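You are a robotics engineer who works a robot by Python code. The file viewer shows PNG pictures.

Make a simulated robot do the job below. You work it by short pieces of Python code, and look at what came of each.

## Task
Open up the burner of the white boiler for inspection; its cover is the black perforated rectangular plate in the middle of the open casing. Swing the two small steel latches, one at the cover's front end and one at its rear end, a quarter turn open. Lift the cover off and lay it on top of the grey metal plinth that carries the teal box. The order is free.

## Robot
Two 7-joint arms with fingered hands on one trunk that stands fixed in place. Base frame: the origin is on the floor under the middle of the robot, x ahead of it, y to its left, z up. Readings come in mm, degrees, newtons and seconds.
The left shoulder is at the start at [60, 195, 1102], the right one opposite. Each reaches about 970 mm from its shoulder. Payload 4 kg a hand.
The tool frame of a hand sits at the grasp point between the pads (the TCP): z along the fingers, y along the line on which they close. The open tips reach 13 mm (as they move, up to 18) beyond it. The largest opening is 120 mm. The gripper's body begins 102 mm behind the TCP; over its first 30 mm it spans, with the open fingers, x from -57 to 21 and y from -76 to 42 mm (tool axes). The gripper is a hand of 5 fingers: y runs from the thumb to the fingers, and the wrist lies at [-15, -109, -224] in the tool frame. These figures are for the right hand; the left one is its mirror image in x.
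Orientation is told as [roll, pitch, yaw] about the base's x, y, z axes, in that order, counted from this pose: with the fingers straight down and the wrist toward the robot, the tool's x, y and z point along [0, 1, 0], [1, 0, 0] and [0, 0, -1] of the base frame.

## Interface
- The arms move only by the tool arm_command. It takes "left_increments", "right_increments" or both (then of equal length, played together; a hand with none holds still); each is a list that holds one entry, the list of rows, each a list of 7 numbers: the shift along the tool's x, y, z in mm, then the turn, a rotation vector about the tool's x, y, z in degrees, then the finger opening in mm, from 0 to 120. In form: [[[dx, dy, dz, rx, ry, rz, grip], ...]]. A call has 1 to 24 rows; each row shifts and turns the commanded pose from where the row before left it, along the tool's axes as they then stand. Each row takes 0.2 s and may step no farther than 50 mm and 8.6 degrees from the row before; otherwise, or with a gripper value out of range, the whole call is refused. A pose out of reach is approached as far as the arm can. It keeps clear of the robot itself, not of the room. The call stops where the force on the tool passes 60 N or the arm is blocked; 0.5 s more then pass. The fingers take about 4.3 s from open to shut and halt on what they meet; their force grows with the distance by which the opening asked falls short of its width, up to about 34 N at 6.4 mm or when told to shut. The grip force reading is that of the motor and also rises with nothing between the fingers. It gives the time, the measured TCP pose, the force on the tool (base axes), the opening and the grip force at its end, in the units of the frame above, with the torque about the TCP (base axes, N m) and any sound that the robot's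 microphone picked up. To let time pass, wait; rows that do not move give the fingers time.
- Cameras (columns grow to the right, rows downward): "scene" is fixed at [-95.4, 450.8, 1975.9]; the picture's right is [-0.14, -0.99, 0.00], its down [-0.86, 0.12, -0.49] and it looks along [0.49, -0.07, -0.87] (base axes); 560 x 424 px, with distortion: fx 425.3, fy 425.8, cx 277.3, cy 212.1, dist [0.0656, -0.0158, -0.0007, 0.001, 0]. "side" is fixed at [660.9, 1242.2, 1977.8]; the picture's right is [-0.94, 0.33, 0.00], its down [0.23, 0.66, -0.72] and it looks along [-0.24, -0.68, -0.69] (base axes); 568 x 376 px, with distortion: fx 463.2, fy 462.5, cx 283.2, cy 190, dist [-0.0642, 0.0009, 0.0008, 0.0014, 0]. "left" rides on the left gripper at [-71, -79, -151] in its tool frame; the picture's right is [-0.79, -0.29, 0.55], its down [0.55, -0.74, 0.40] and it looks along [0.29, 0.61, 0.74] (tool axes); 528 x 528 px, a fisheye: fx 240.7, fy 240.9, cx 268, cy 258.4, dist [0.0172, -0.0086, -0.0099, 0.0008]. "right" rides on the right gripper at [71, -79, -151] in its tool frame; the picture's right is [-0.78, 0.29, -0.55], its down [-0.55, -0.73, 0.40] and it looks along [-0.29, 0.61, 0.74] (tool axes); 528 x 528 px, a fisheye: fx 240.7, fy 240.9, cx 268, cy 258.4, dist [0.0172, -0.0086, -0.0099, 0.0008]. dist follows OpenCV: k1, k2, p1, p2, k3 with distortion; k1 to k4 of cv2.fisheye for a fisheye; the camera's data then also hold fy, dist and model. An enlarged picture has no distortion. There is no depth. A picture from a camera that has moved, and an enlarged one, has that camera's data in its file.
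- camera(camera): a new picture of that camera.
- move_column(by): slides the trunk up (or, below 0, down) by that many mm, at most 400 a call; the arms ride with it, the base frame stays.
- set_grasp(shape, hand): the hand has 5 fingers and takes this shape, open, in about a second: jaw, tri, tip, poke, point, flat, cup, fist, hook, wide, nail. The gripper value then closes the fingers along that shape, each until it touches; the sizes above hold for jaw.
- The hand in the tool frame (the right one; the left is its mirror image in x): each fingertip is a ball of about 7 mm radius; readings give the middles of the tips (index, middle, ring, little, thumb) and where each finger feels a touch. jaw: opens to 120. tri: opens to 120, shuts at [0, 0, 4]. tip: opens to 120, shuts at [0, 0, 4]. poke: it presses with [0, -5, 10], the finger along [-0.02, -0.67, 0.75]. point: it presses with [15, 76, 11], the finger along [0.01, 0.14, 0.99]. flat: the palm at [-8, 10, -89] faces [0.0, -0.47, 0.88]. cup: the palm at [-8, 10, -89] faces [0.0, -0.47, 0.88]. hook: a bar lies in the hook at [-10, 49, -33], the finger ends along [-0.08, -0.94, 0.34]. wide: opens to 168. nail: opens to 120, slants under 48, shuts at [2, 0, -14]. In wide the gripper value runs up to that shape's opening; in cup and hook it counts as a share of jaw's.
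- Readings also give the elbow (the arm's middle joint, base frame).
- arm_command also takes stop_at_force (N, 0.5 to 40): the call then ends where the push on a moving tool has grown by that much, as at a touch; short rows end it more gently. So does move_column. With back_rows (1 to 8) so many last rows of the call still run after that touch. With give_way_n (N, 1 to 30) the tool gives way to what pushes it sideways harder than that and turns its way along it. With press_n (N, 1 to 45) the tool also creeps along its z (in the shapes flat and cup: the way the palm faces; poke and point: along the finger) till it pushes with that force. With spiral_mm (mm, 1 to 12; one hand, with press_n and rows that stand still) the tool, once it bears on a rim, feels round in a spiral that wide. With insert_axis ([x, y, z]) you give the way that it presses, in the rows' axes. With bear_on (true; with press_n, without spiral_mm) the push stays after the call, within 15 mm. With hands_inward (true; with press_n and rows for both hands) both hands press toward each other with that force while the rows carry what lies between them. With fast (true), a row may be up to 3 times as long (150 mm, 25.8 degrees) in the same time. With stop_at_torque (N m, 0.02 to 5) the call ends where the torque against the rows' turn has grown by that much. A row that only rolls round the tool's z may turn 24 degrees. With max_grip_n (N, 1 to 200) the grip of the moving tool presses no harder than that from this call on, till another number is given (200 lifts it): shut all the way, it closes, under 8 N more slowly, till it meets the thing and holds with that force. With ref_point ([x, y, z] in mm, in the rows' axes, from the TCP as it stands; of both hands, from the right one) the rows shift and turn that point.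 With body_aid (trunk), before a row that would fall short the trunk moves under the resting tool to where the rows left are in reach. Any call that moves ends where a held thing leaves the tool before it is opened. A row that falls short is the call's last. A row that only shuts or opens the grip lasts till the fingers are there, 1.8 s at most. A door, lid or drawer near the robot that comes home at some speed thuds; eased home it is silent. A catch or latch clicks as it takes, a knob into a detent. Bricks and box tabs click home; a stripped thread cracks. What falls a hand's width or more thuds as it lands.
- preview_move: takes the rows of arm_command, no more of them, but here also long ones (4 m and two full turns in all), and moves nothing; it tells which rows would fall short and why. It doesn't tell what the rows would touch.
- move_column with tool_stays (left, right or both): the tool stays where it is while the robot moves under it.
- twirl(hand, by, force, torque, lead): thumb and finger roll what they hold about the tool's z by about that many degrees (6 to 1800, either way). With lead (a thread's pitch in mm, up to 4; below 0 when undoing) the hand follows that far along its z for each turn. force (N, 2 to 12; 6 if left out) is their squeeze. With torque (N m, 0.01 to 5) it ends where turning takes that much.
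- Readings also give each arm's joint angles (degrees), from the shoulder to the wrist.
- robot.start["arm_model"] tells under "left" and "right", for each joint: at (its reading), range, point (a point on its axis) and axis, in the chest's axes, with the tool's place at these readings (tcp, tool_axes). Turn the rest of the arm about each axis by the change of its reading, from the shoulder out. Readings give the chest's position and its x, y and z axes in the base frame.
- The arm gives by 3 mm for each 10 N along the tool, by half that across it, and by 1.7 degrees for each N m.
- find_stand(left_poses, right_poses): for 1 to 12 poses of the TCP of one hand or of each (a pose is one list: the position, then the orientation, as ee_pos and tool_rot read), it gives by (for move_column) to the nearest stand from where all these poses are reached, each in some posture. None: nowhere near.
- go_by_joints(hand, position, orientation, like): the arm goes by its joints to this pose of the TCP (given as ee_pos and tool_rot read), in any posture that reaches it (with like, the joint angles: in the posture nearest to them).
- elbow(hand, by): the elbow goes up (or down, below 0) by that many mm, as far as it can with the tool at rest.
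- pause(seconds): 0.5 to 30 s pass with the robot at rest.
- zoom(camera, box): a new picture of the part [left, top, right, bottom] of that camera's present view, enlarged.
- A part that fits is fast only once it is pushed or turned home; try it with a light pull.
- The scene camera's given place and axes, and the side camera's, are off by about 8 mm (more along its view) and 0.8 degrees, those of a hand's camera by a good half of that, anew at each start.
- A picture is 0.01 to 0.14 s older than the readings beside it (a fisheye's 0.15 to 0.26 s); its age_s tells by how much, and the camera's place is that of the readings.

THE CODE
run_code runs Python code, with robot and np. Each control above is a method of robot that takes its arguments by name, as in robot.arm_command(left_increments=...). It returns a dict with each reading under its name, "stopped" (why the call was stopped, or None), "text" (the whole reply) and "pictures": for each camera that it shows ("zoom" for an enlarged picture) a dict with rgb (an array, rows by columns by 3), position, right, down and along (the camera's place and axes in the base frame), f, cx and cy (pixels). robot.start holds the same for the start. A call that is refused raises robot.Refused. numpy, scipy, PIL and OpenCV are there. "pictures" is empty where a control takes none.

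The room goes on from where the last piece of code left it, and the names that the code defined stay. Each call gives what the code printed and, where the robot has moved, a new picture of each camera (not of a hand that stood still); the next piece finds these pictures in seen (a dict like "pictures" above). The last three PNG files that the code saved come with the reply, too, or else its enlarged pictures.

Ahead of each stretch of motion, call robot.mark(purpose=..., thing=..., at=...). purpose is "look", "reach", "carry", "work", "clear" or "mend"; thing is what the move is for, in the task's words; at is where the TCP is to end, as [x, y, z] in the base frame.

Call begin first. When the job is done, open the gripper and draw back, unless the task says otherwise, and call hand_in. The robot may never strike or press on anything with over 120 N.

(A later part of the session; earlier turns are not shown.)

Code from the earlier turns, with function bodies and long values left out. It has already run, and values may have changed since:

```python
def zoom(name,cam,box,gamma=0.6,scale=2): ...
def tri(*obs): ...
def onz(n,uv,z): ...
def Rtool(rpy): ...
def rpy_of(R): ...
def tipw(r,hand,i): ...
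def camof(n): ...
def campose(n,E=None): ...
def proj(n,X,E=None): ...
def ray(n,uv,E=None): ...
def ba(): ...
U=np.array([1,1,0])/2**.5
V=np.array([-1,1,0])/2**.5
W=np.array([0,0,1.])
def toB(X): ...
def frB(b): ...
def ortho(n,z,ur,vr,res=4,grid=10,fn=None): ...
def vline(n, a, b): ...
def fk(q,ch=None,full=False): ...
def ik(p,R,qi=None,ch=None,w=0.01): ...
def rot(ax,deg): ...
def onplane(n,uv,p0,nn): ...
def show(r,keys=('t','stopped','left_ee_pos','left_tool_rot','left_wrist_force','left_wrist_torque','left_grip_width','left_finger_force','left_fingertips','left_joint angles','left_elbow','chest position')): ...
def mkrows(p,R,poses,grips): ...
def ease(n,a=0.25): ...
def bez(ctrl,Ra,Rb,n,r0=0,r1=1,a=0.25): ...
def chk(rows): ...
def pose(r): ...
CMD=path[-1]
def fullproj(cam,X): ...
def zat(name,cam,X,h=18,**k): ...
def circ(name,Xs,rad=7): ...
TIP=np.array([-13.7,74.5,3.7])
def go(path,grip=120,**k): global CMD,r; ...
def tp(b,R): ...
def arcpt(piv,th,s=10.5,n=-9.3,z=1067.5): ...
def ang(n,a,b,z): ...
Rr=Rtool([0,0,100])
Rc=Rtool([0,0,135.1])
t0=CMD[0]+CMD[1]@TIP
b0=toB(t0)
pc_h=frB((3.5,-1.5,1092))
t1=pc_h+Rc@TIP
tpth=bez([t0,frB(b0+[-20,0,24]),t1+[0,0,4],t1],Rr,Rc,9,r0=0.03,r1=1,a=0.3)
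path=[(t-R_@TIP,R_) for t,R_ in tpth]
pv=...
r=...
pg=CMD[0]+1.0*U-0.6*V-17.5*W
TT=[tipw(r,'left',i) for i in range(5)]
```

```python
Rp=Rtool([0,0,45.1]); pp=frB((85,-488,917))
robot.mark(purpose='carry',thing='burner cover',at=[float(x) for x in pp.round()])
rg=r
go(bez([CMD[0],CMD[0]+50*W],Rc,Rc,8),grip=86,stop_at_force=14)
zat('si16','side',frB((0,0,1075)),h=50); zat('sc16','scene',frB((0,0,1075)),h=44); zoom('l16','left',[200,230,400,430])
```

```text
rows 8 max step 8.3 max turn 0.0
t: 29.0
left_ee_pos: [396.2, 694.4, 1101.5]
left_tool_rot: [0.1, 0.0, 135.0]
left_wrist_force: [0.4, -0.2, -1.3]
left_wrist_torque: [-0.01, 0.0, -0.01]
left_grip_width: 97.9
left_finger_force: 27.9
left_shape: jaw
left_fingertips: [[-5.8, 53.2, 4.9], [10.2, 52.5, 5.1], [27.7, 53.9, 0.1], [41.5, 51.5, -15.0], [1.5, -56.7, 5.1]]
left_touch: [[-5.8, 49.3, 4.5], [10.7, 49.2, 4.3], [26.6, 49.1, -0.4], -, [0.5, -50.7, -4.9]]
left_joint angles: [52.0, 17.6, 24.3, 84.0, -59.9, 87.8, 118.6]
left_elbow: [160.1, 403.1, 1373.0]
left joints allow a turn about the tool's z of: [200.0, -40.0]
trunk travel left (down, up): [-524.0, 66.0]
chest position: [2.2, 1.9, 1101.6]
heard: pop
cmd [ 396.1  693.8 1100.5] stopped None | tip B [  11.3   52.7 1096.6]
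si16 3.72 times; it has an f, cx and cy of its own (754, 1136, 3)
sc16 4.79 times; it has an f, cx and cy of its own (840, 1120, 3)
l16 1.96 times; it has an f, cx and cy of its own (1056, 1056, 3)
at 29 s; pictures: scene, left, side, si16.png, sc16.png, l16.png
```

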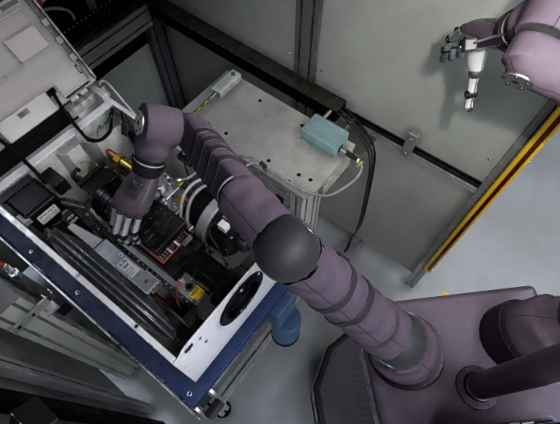

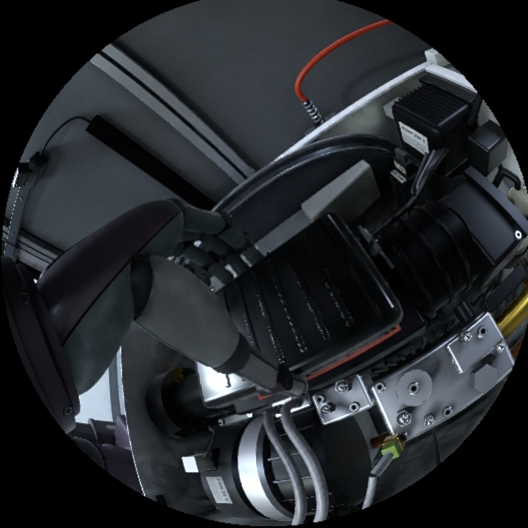

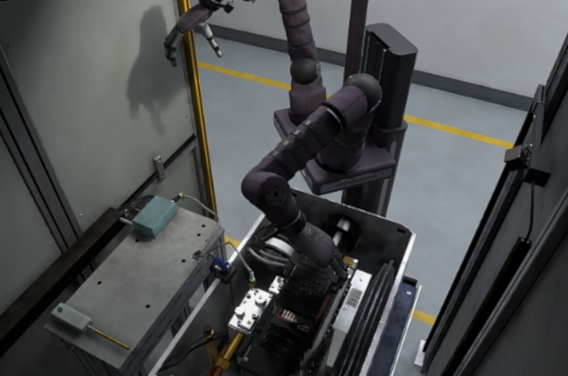

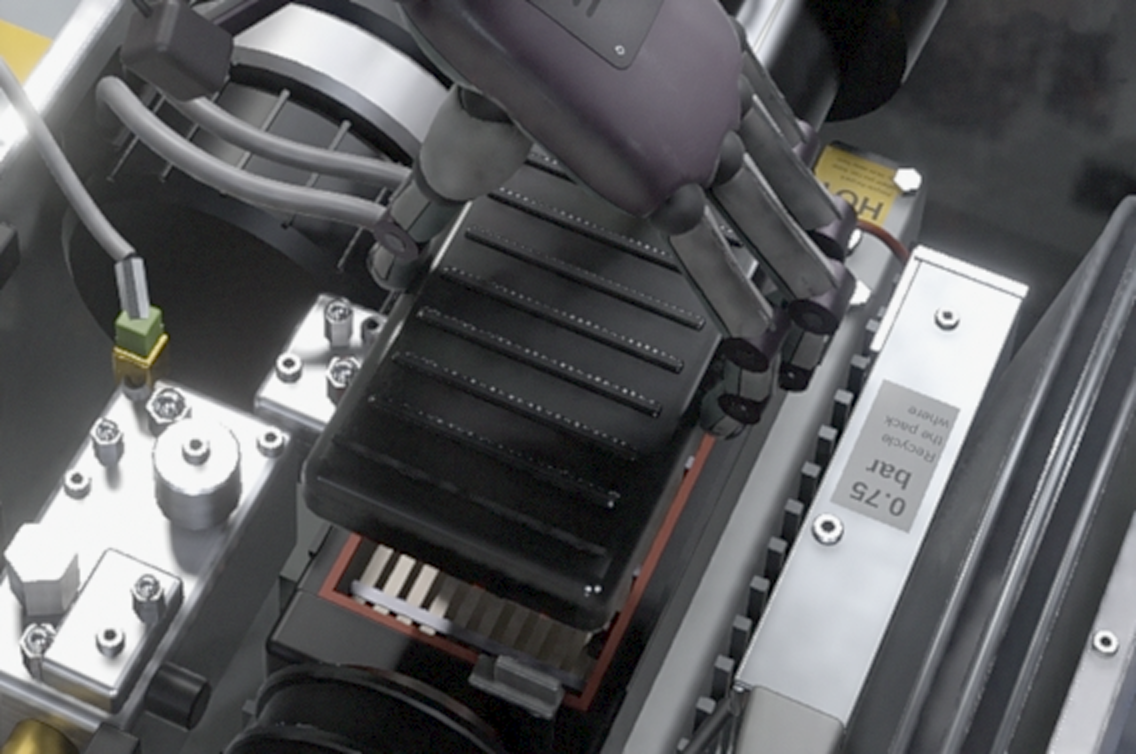

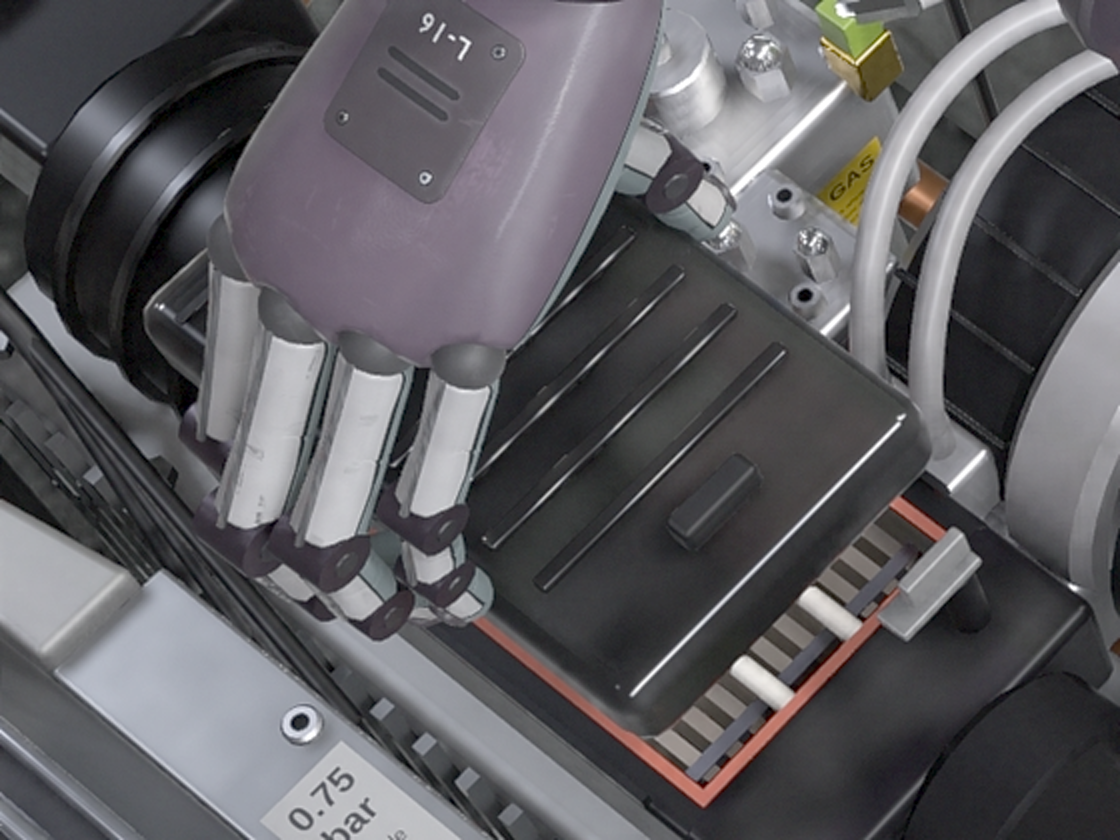

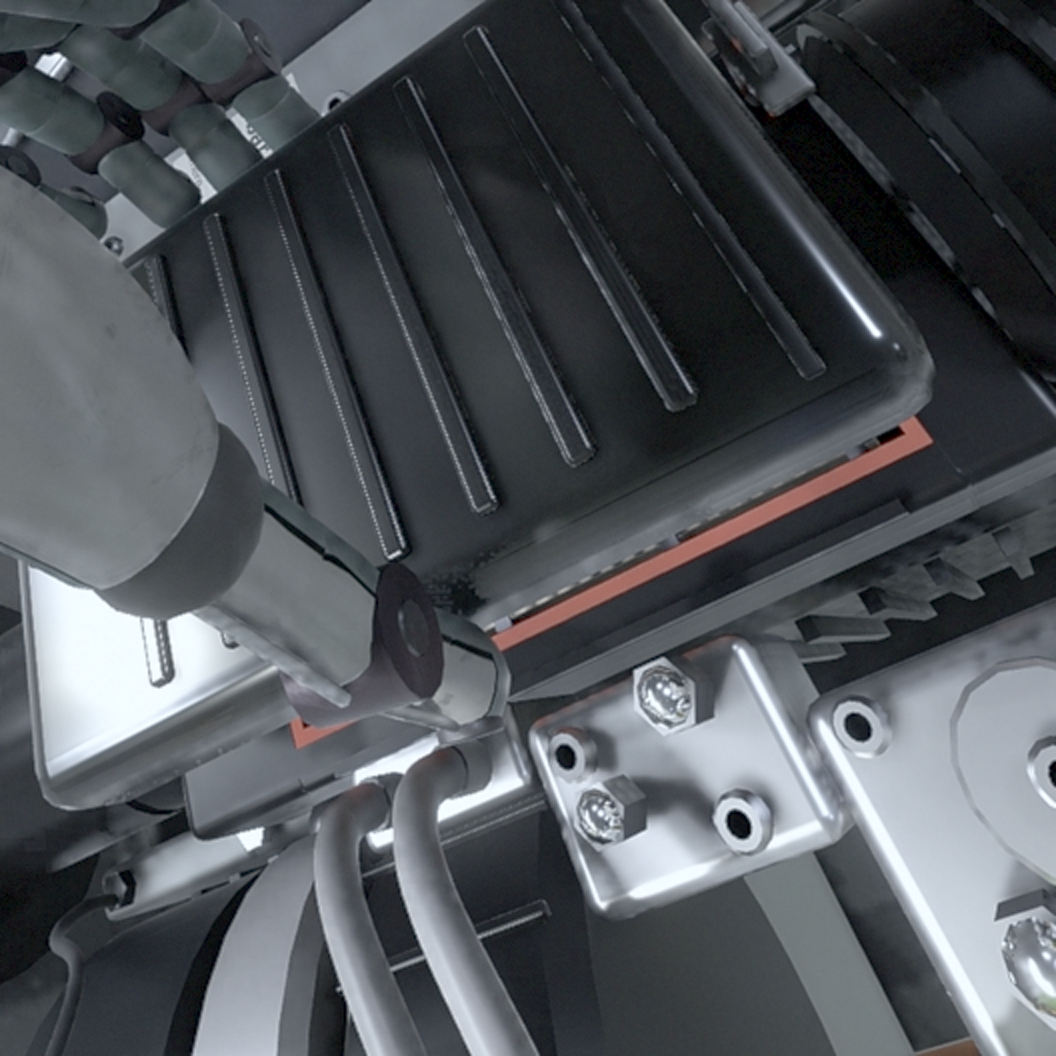

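```python
path=bez([CMD[0],frB((5,5,1255)),frB((20,-250,1235)),frB((85,-510,1290)),frB((85,-488,936))],Rc,Rp,24,r0=0.04,r1=0.8,a=0.22)
obs=np.array([(57,-227,1142),(58,-215,1135),(-15,-219,1105),(45,-260,1115),(25,-295,1055),(0,-330,995),(-48,-362,950),(262,-368,918),(225,-500,930),(-62,-528,952),(34,-134,1095)])
for p_,R_ in path:
    dm=[]
    for ob in obs:
        l=R_.T@(frB(ob)-p_); dd=np.maximum(np.abs(l-[3,0,-20])-[86,68,38],0); dm.append(np.linalg.norm(dd))
    print(toB(p_),round(rpy_of(R_)[2]),round(min(dm)))
rows=mkrows(*CMD,path,86); chk(rows)
print(robot.preview_move(left_increments=[rows])['text'])
print(robot.preview_move(left_increments=[mkrows(*CMD,path[1::2]+[(frB((85,-488,910)),Rp),(frB((40,-470,1060)),Rp)],86)])['text'])
q=np.array(r['left_joint angles'])
for p_,R_ in path[::3]+[path[-1]]:
    q,e=ik(p_,R_,q); J=fk(q,full=True)[2]; print(q.round(),round(e,1),toB(J[3]),toB(J[5]))
```

```text
[ 5.0000e+00 -8.0000e-01  1.1043e+03] 135 65
[   5.1   -1.3 1115.7] 135 65
[   5.4   -5.  1134.2] 134 64
[   6.3  -16.5 1158. ] 130 65
[   8.5  -40.4 1182.1] 125 72
[  12.   -75.1 1201.6] 119 72
[  16.4 -112.8 1214.3] 112 58
[  21.3 -151.7 1222.3] 106 62
[  26.7 -191.2 1226.5] 100 67
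[  32.5 -230.8 1227.5] 93 67
[  38.8 -270.2 1225. ] 87 65
[  45.4 -309.2 1218.7] 81 59
[  52.2 -347.2 1208. ] 74 50
[  59.2 -383.2 1192. ] 68 64
[  65.9 -415.7 1169.7] 62 76
[  71.9 -442.9 1141. ] 55 94
[  76.8 -463.5 1107.1] 49 89
[  80.5 -477.3 1069.7] 45 82
[  82.9 -485.4 1030.6] 45 70
[  84.2 -488.6  996.6] 45 71
[  84.8 -489.2  970.1] 45 72
[  85.  -488.8  951.2] 45 72
[  85.  -488.2  939.8] 45 71
[  85. -488.  936.] 45 71
rows 24 max step 40.0 max turn 6.3
every row is in reach
left fingertips at the last pose, as now bent (base frame): [[838.0, 438.0, 932.0], [826.0, 450.0, 932.0], [815.0, 462.0, 937.0], [803.0, 471.0, 952.0], [756.0, 365.0, 932.0]]
every row is in reach
left fingertips at the last pose, as now bent (base frame): [[793.0, 419.0, 1056.0], [781.0, 431.0, 1056.0], [771.0, 443.0, 1061.0], [758.0, 452.0, 1076.0], [711.0, 346.0, 1056.0]]
[ 52.  18.  24.  83. -60.  88. 118.] 0.0 [-368.   -40.9 1371.9] [  -9.7 -109.4 1328. ]
[ 50.  17.  26.  78. -61.  92. 111.] 0.0 [-376.8  -46.6 1380.3] [ -17.6 -123.4 1381.7]
[ 42.  18.  31.  74. -65.  94. 100.] 0.0 [-375.7  -68.6 1384.1] [ -39.4 -207.1 1438. ]
[ 32.  24.  35.  68. -71.  93.  91.] 0.0 [-351.3 -106.3 1368.2] [ -50.9 -301.8 1451.1]
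[ 23.  35.  37.  59. -77.  89.  80.] 0.0 [-323.  -159.9 1336.4] [ -49.7 -387.2 1431.7]
[ 20.  45.  39.  55. -80.  77.  70.] 0.0 [-300.3 -199.2 1295.4] [ -37.6 -447.6 1364.7]
[ 23.  51.  37.  62. -85.  64.  71.] 0.0 [-278.3 -202.7 1255.6] [ -25.6 -470.6 1254.3]
[ 26.  56.  34.  66. -90.  58.  78.] 0.0 [-265.9 -201.8 1228. ] [ -23.6 -474.  1174.8]
[ 26.  56.  34.  67. -91.  57.  80.] 0.0 [-263.7 -201.2 1222.6] [ -23.5 -473.2 1159.7]
at 29 s; pictures: scene, side
```

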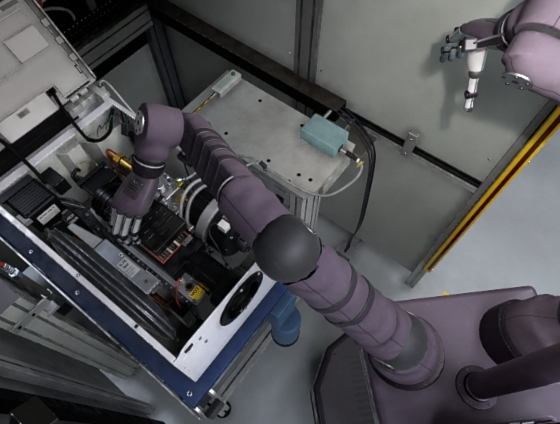

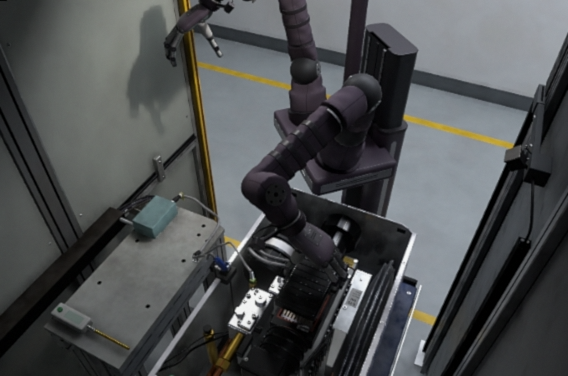

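```python
path=bez([CMD[0],frB((5,5,1255)),frB((20,-250,1235)),frB((85,-510,1285)),frB((85,-488,942))],Rc,Rp,24,r0=0.04,r1=0.8,a=0.22)
go(path,grip=86)
zat('si17','side',frB((85,-488,920)),h=60); zat('sc17','scene',frB((85,-488,920)),h=55)
```

```text
rows 24 max step 39.7 max turn 6.3
t: 34.3
left_ee_pos: [797.8, 405.2, 943.3]
left_tool_rot: [0.0, 0.0, 45.0]
left_wrist_force: [0.6, 0.0, -1.3]
left_wrist_torque: [-0.02, 0.02, 0.03]
left_grip_width: 97.8
left_finger_force: 27.7
left_shape: jaw
left_fingertips: [[-5.8, 53.2, 4.9], [10.2, 52.5, 5.1], [26.9, 52.9, 1.2], [41.5, 51.5, -15.0], [0.5, -56.8, 5.5]]
left_touch: [[-6.5, 49.0, 5.1], [10.4, 49.3, 4.6], [26.5, 49.0, 1.2], -, [-1.3, -51.6, -4.6]]
left_joint angles: [27.1, 55.5, 36.2, 68.1, -92.0, 58.4, 79.9]
left_elbow: [344.0, 365.7, 1225.8]
left joints allow a turn about the tool's z of: [80.0, -40.0]
trunk travel left (down, up): [-524.0, 66.0]
chest position: [0.9, 0.9, 1101.9]
cmd [797.1 405.9 942. ] stopped None | tip B [ 138.2 -494.8  938.4]
si17 3.06 times; it has an f, cx and cy of its own (754, 1136, 3)
sc17 3.86 times; it has an f, cx and cy of its own (840, 1120, 3)
at 34 s; pictures: scene, left, side, si17.png, sc17.png
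```

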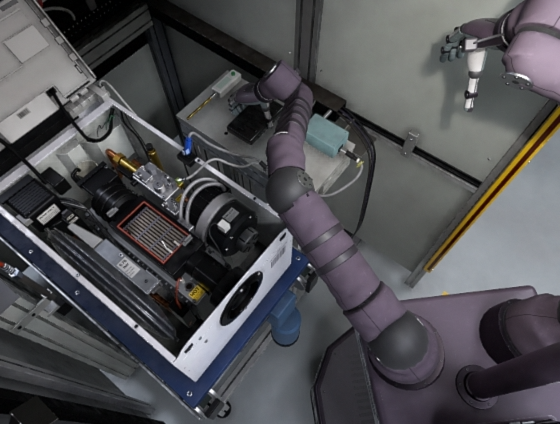

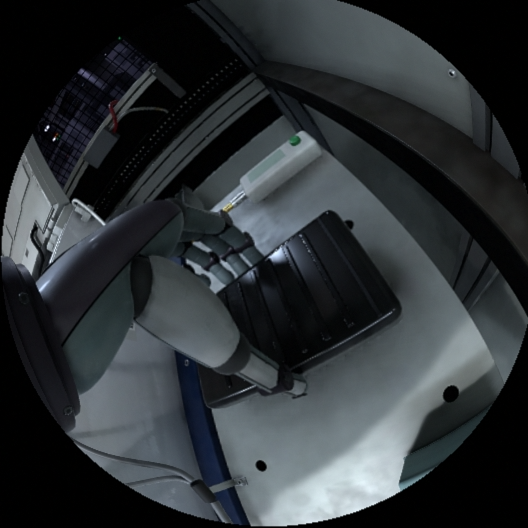

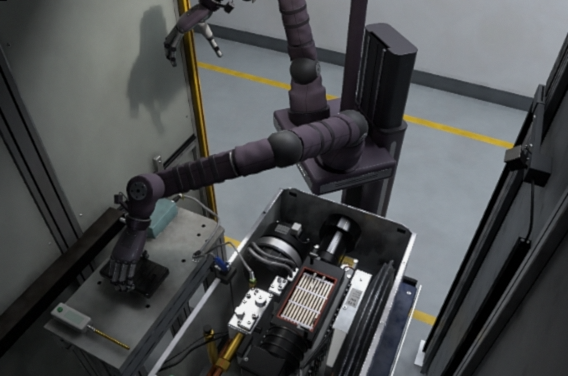

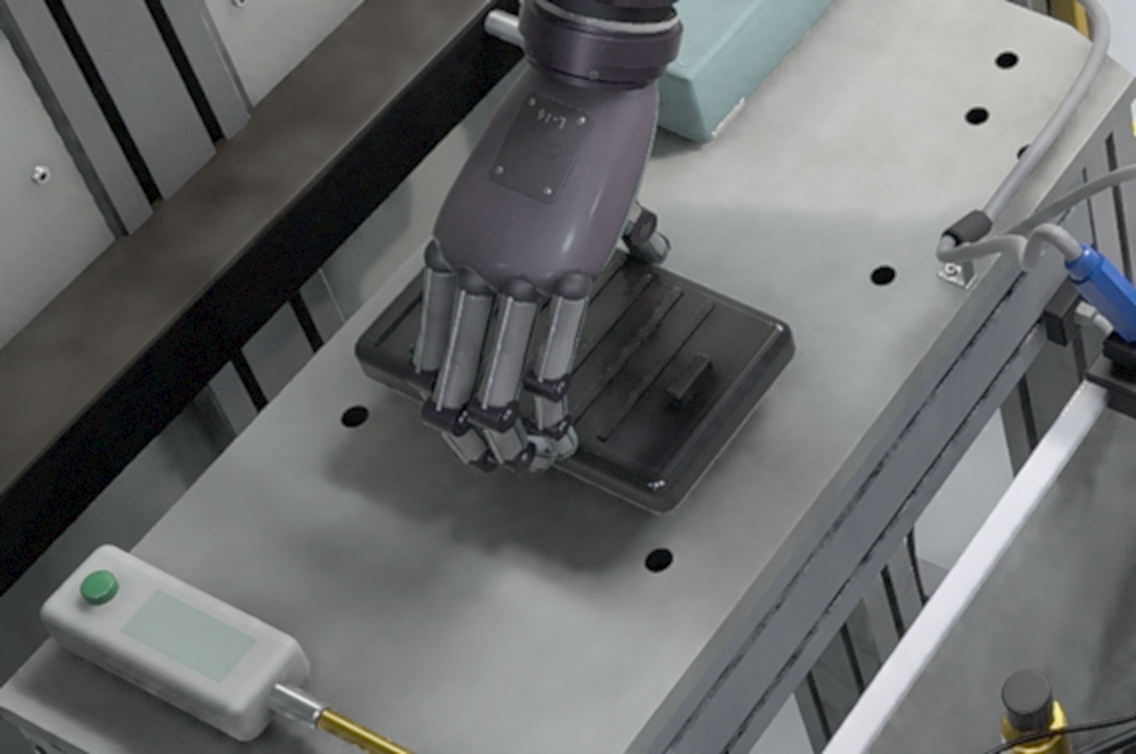

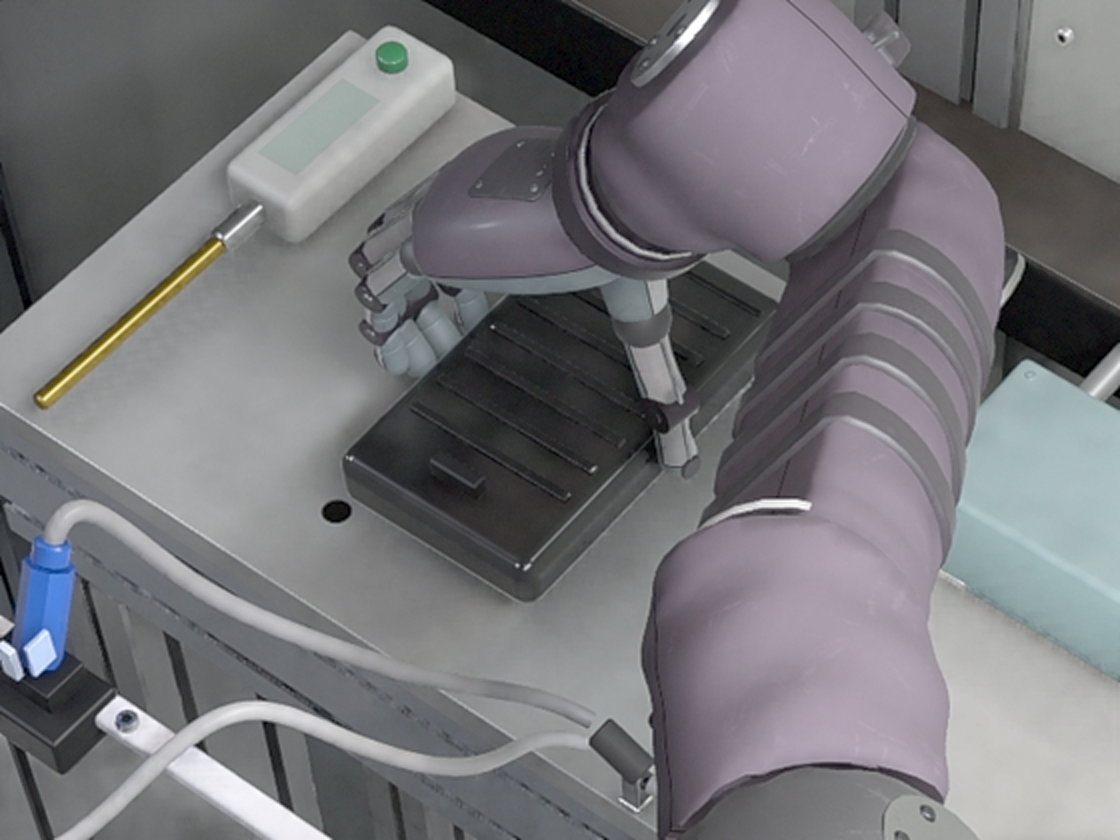

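```python
p0=CMD[0].copy()
dz=np.cumsum([3,5,5,4,3,2,2,1.5,1.5,1.5,1.5,1.5,1.5])
go([(p0-d*W,Rp) for d in dz],grip=86,stop_at_force=4)
zat('si18','side',frB((85,-488,915)),h=45); zat('sc18','scene',frB((85,-488,915)),h=40)
```

```text
rows 13 max step 5.0 max turn 0.0
t: 36.6
left_ee_pos: [797.2, 405.4, 922.8]
left_tool_rot: [0.2, -0.4, 45.2]
left_wrist_force: [0.7, 0.7, 1.7]
left_wrist_torque: [0.08, -0.05, 0.01]
left_grip_width: 97.6
left_finger_force: 28.2
left_shape: jaw
left_fingertips: [[-5.5, 52.6, 4.8], [10.2, 52.5, 5.1], [26.9, 52.9, 1.2], [41.5, 51.5, -15.0], [1.4, -58.3, 4.6]]
left_touch: [[-5.8, 47.6, 4.6], [11.3, 47.9, 5.2], [26.9, 48.4, 0.6], -, [-0.4, -52.1, -5.4]]
left_joint angles: [27.9, 57.0, 36.0, 68.9, -94.8, 57.5, 82.2]
left_elbow: [346.3, 370.3, 1216.5]
left joints allow a turn about the tool's z of: [80.0, -40.0]
trunk travel left (down, up): [-524.0, 66.0]
chest position: [0.8, 0.9, 1101.5]
stopped in row 9 (left hand): the force on the tool changed by as much as was asked; the commanded pose now lies on the row's line, as far along as the tool got
cmd [797.2 405.4 922.8] stopped stopped in row 9 (left hand): the force on the tool changed by as much as was asked; the commanded pose now lies on the row's line, as far along as the tool got | tip B [ 137.4 -493.7  918.3]
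si18 4.08 times; it has an f, cx and cy of its own (754, 1136, 3)
sc18 5.31 times; it has an f, cx and cy of its own (840, 1120, 3)
at 37 s; pictures: scene, left, side, si18.png, sc18.png
```

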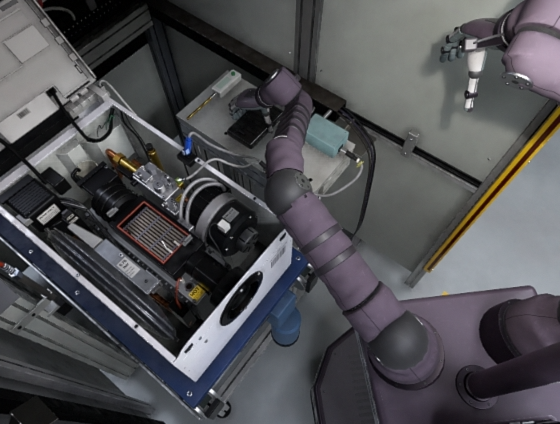

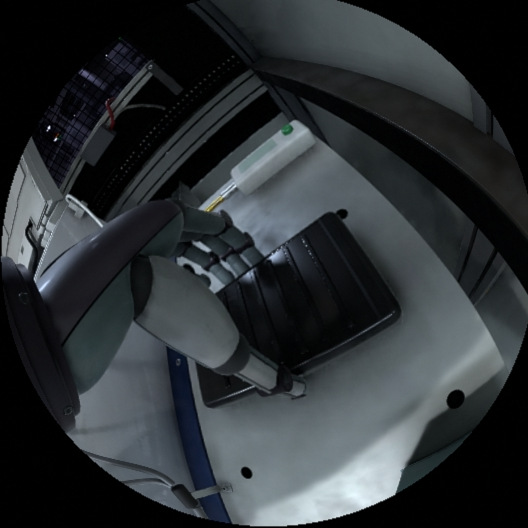

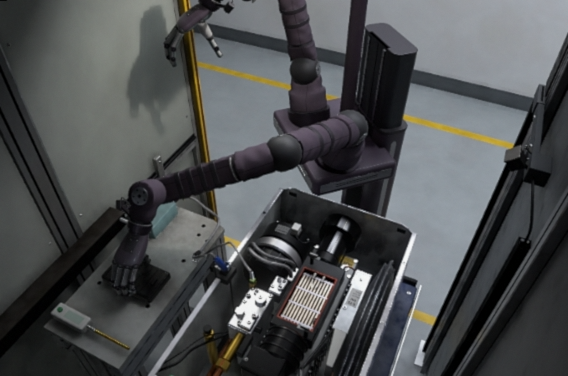

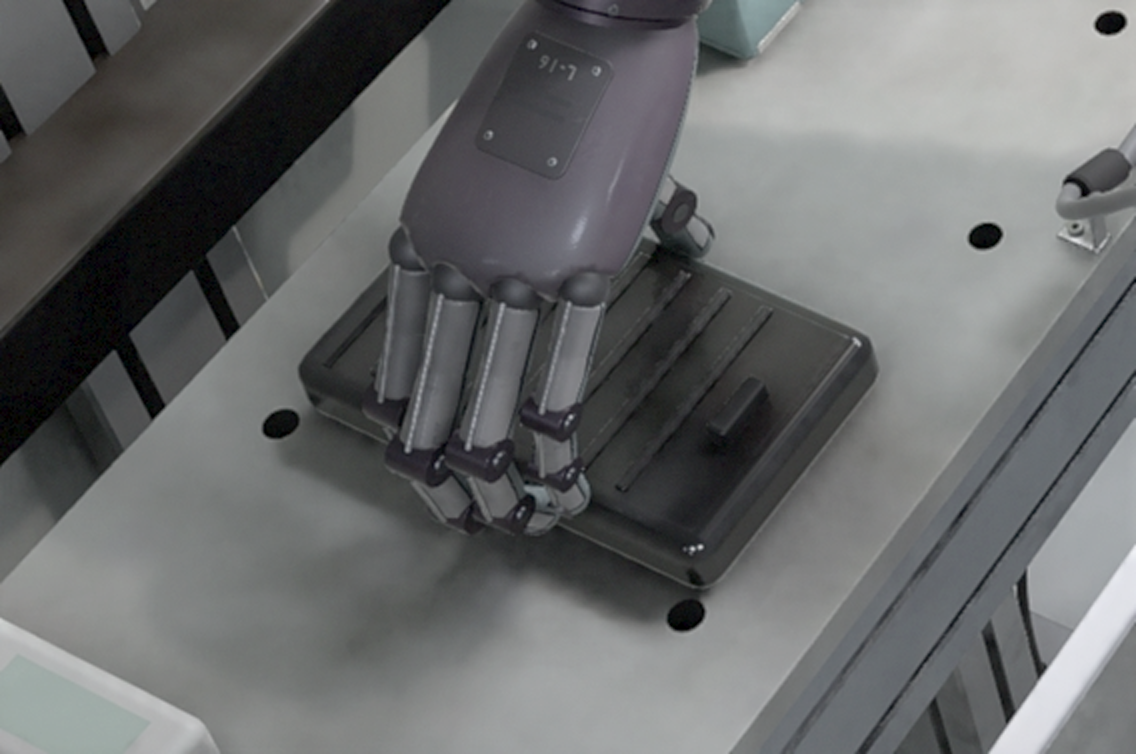

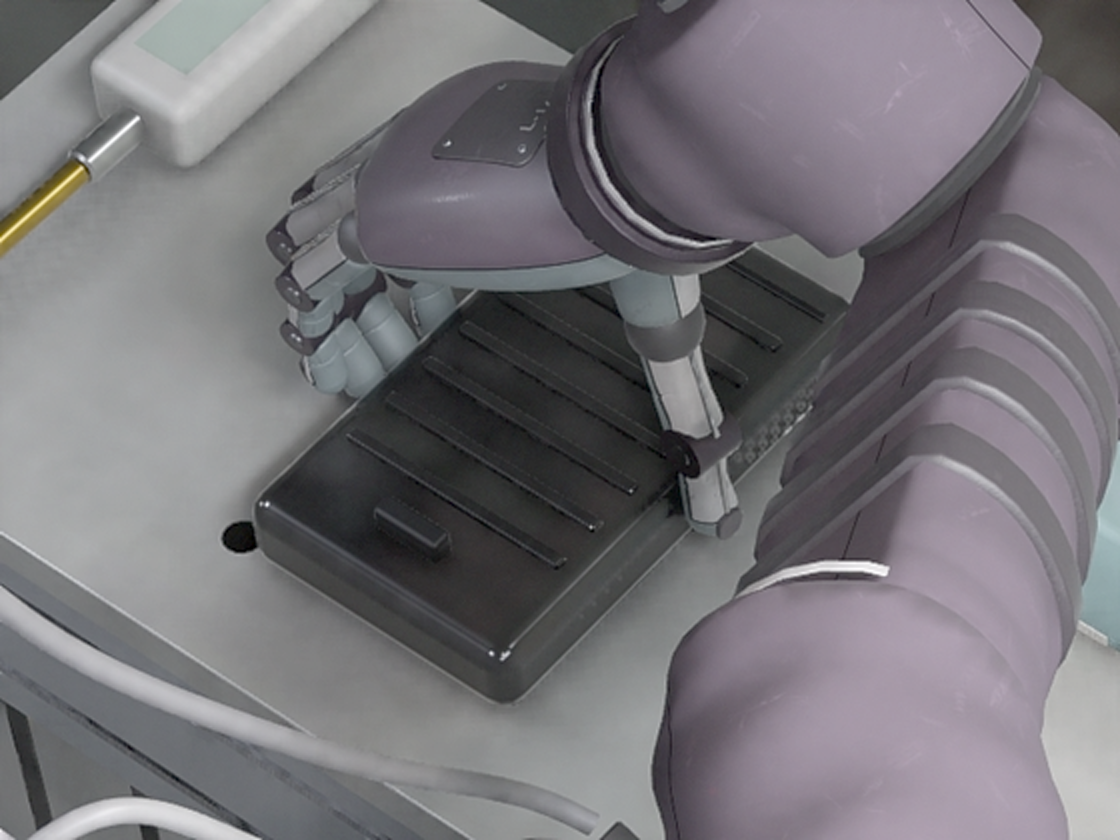

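```python
for ob in ([('si18',(622,489)),('sc18',(351,436))],[('si18',(768,311)),('sc18',(560,561))]):
    X,e=tri(*ob); print(toB(X),e)
p0=CMD[0].copy(); pe=frB((10,-465,1110))
robot.mark(purpose='clear',thing='burner cover',at=[float(x) for x in pe.round()])
path=[CMD,CMD]+bez([p0,p0+120*W,pe],CMD[1],Rp,10,a=0.35)
go(path,grip=120)
zat('si19','side',frB((85,-488,915)),h=70); zat('sc19','scene',frB((0,0,1055)),h=42); zoom('l19','left',[200,220,400,420])
```

```text
[ 119.8 -437.   927.3] [0.1, 0.1]
[  41.7 -437.5  928.2] [0.5, 0.5]
rows 12 max step 31.9 max turn 0.1
t: 40.2
left_ee_pos: [728.4, 369.8, 1109.5]
left_tool_rot: [-0.1, 0.6, 45.2]
left_wrist_force: [0.6, 1.0, 0.0]
left_wrist_torque: [0.0, 0.0, -0.01]
left_grip_width: 117.4
left_finger_force: 0.0
left_shape: jaw
left_fingertips: [[-6.4, 67.2, 5.2], [11.3, 67.0, 5.2], [27.3, 68.0, 1.2], [42.8, 69.4, -18.6], [0.1, -66.9, 1.1]]
left_joint angles: [26.9, 36.1, 43.3, 79.1, -79.8, 69.0, 76.3]
left_elbow: [276.2, 363.3, 1327.0]
left joints allow a turn about the tool's z of: [100.0, -60.0]
trunk travel left (down, up): [-524.0, 66.0]
chest position: [2.6, 0.2, 1101.2]
cmd [ 727.8  369.1 1110. ] stopped None | tip B [  78.1 -471.1 1103.6]
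si19 2.62 times; it has an f, cx and cy of its own (754, 1136, 3)
sc19 5.02 times; it has an f, cx and cy of its own (840, 1120, 3)
l19 2.03 times; it has an f, cx and cy of its own (1056, 1056, 3)
at 40 s; pictures: scene, left, side, si19.png, sc19.png, l19.png
```

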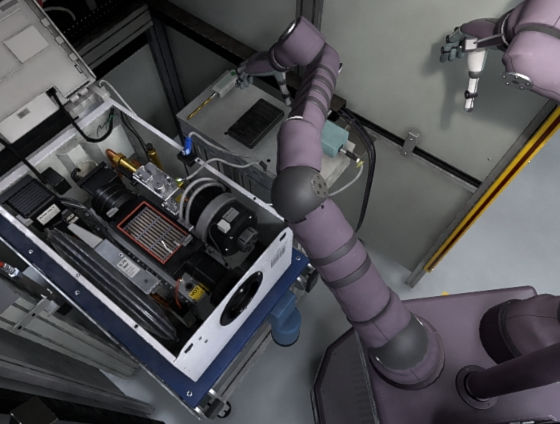

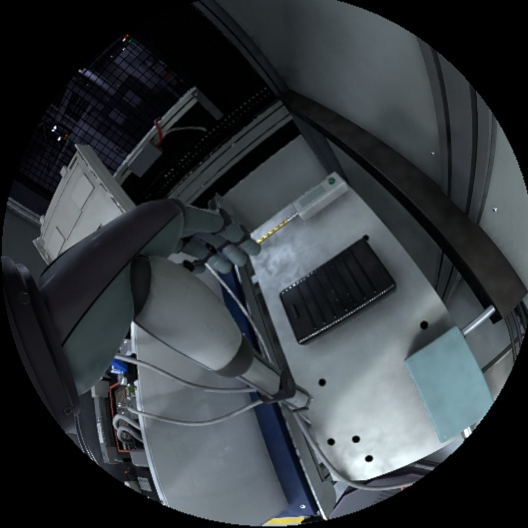

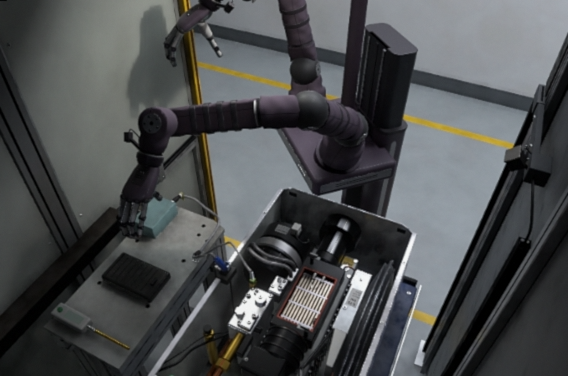

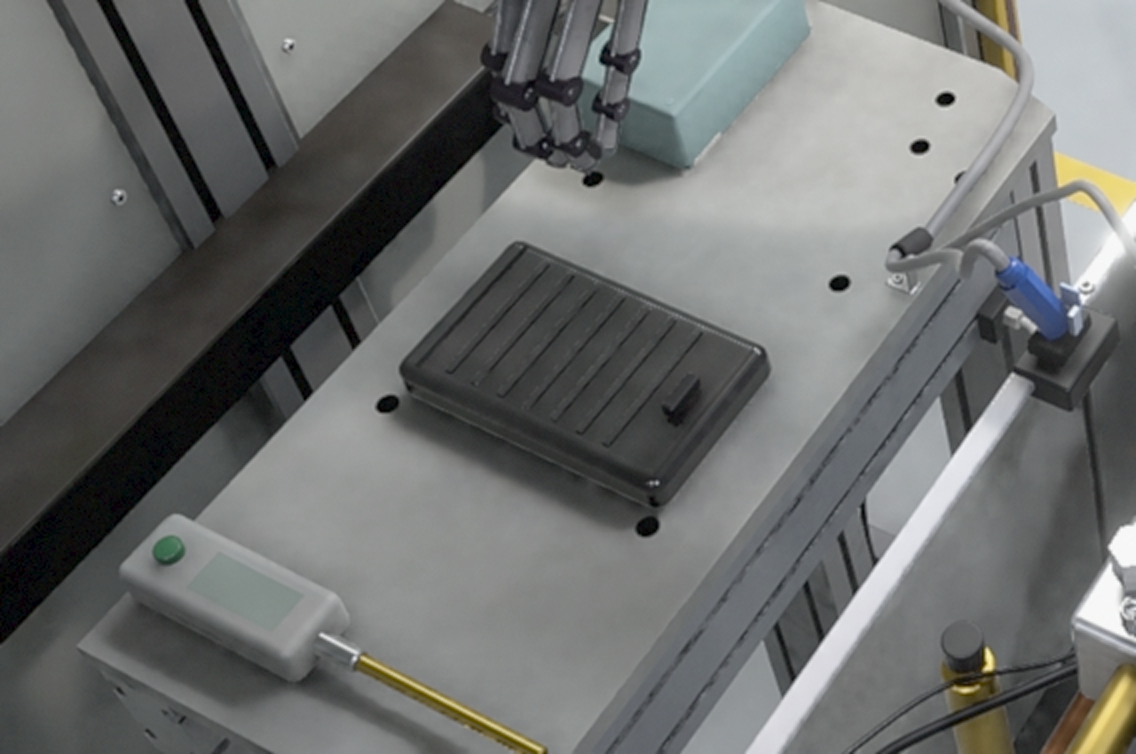

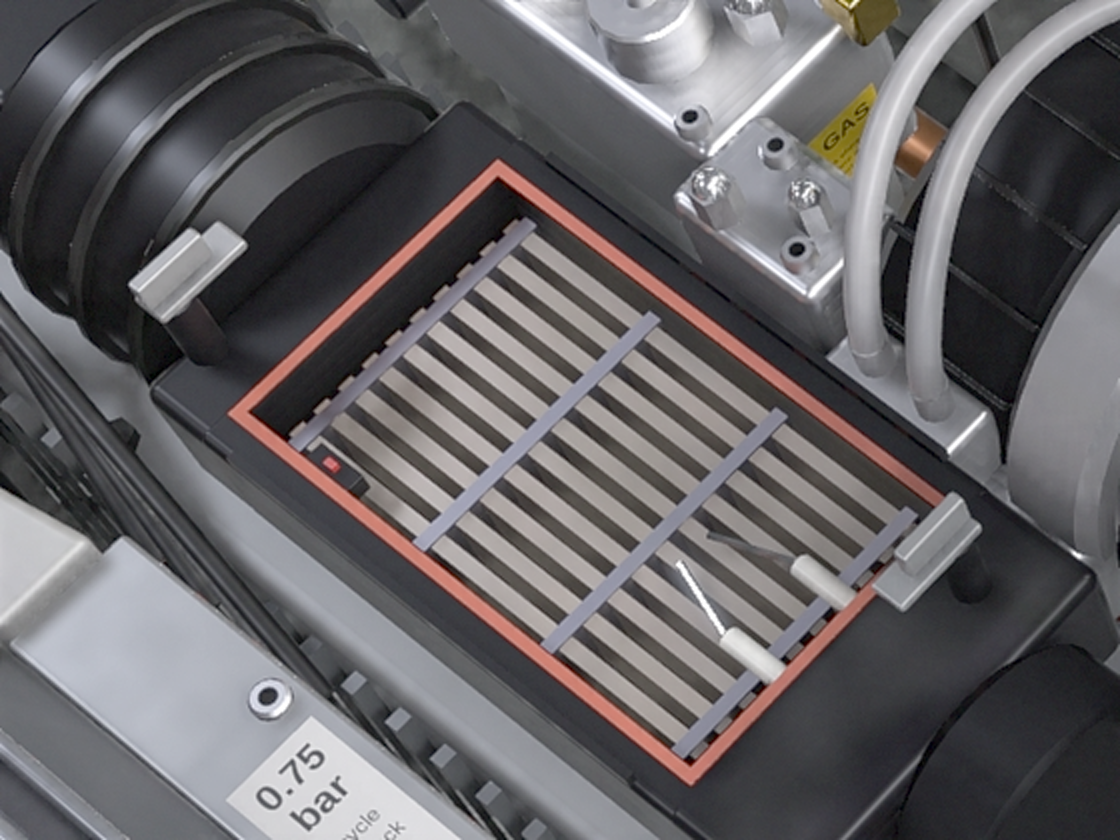

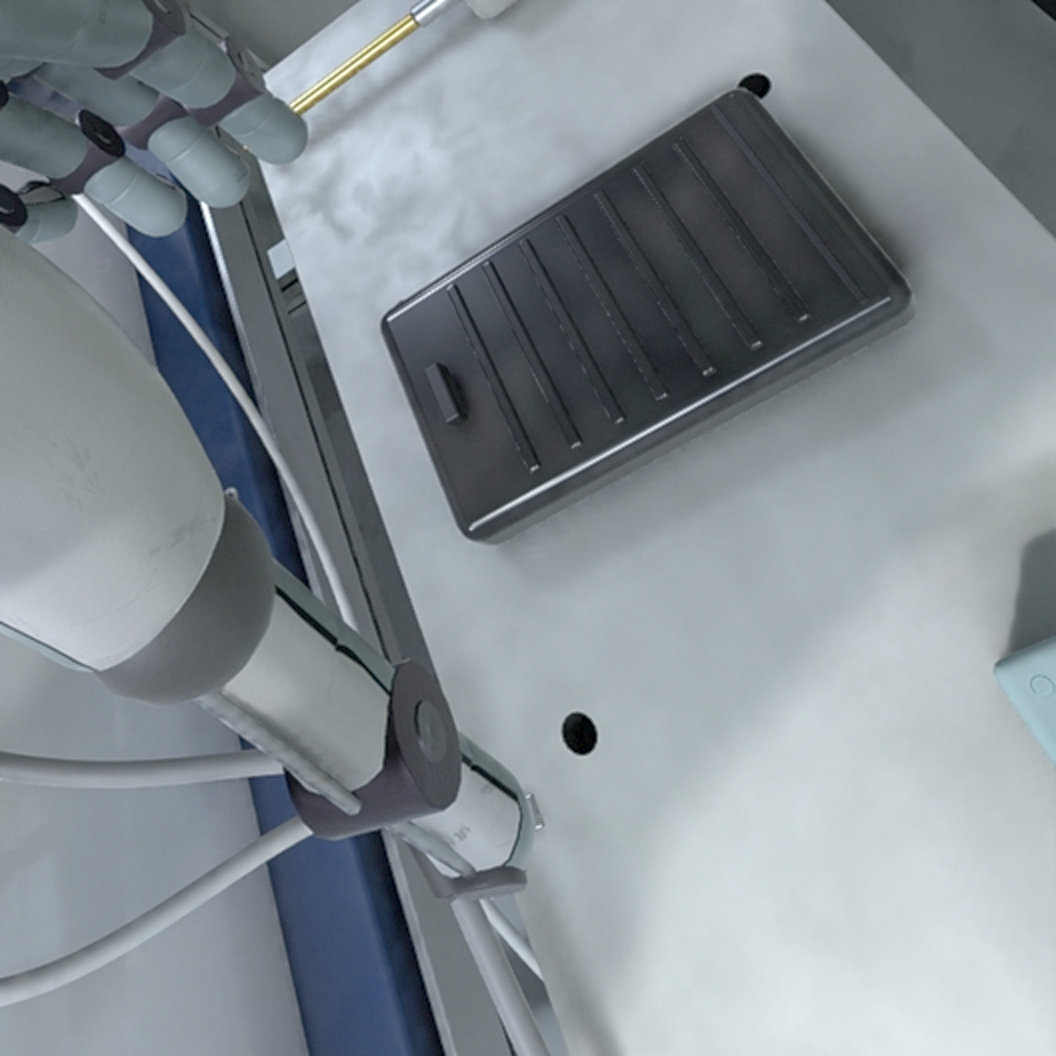

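Request:
hand_in()

```text
Handed in.
```

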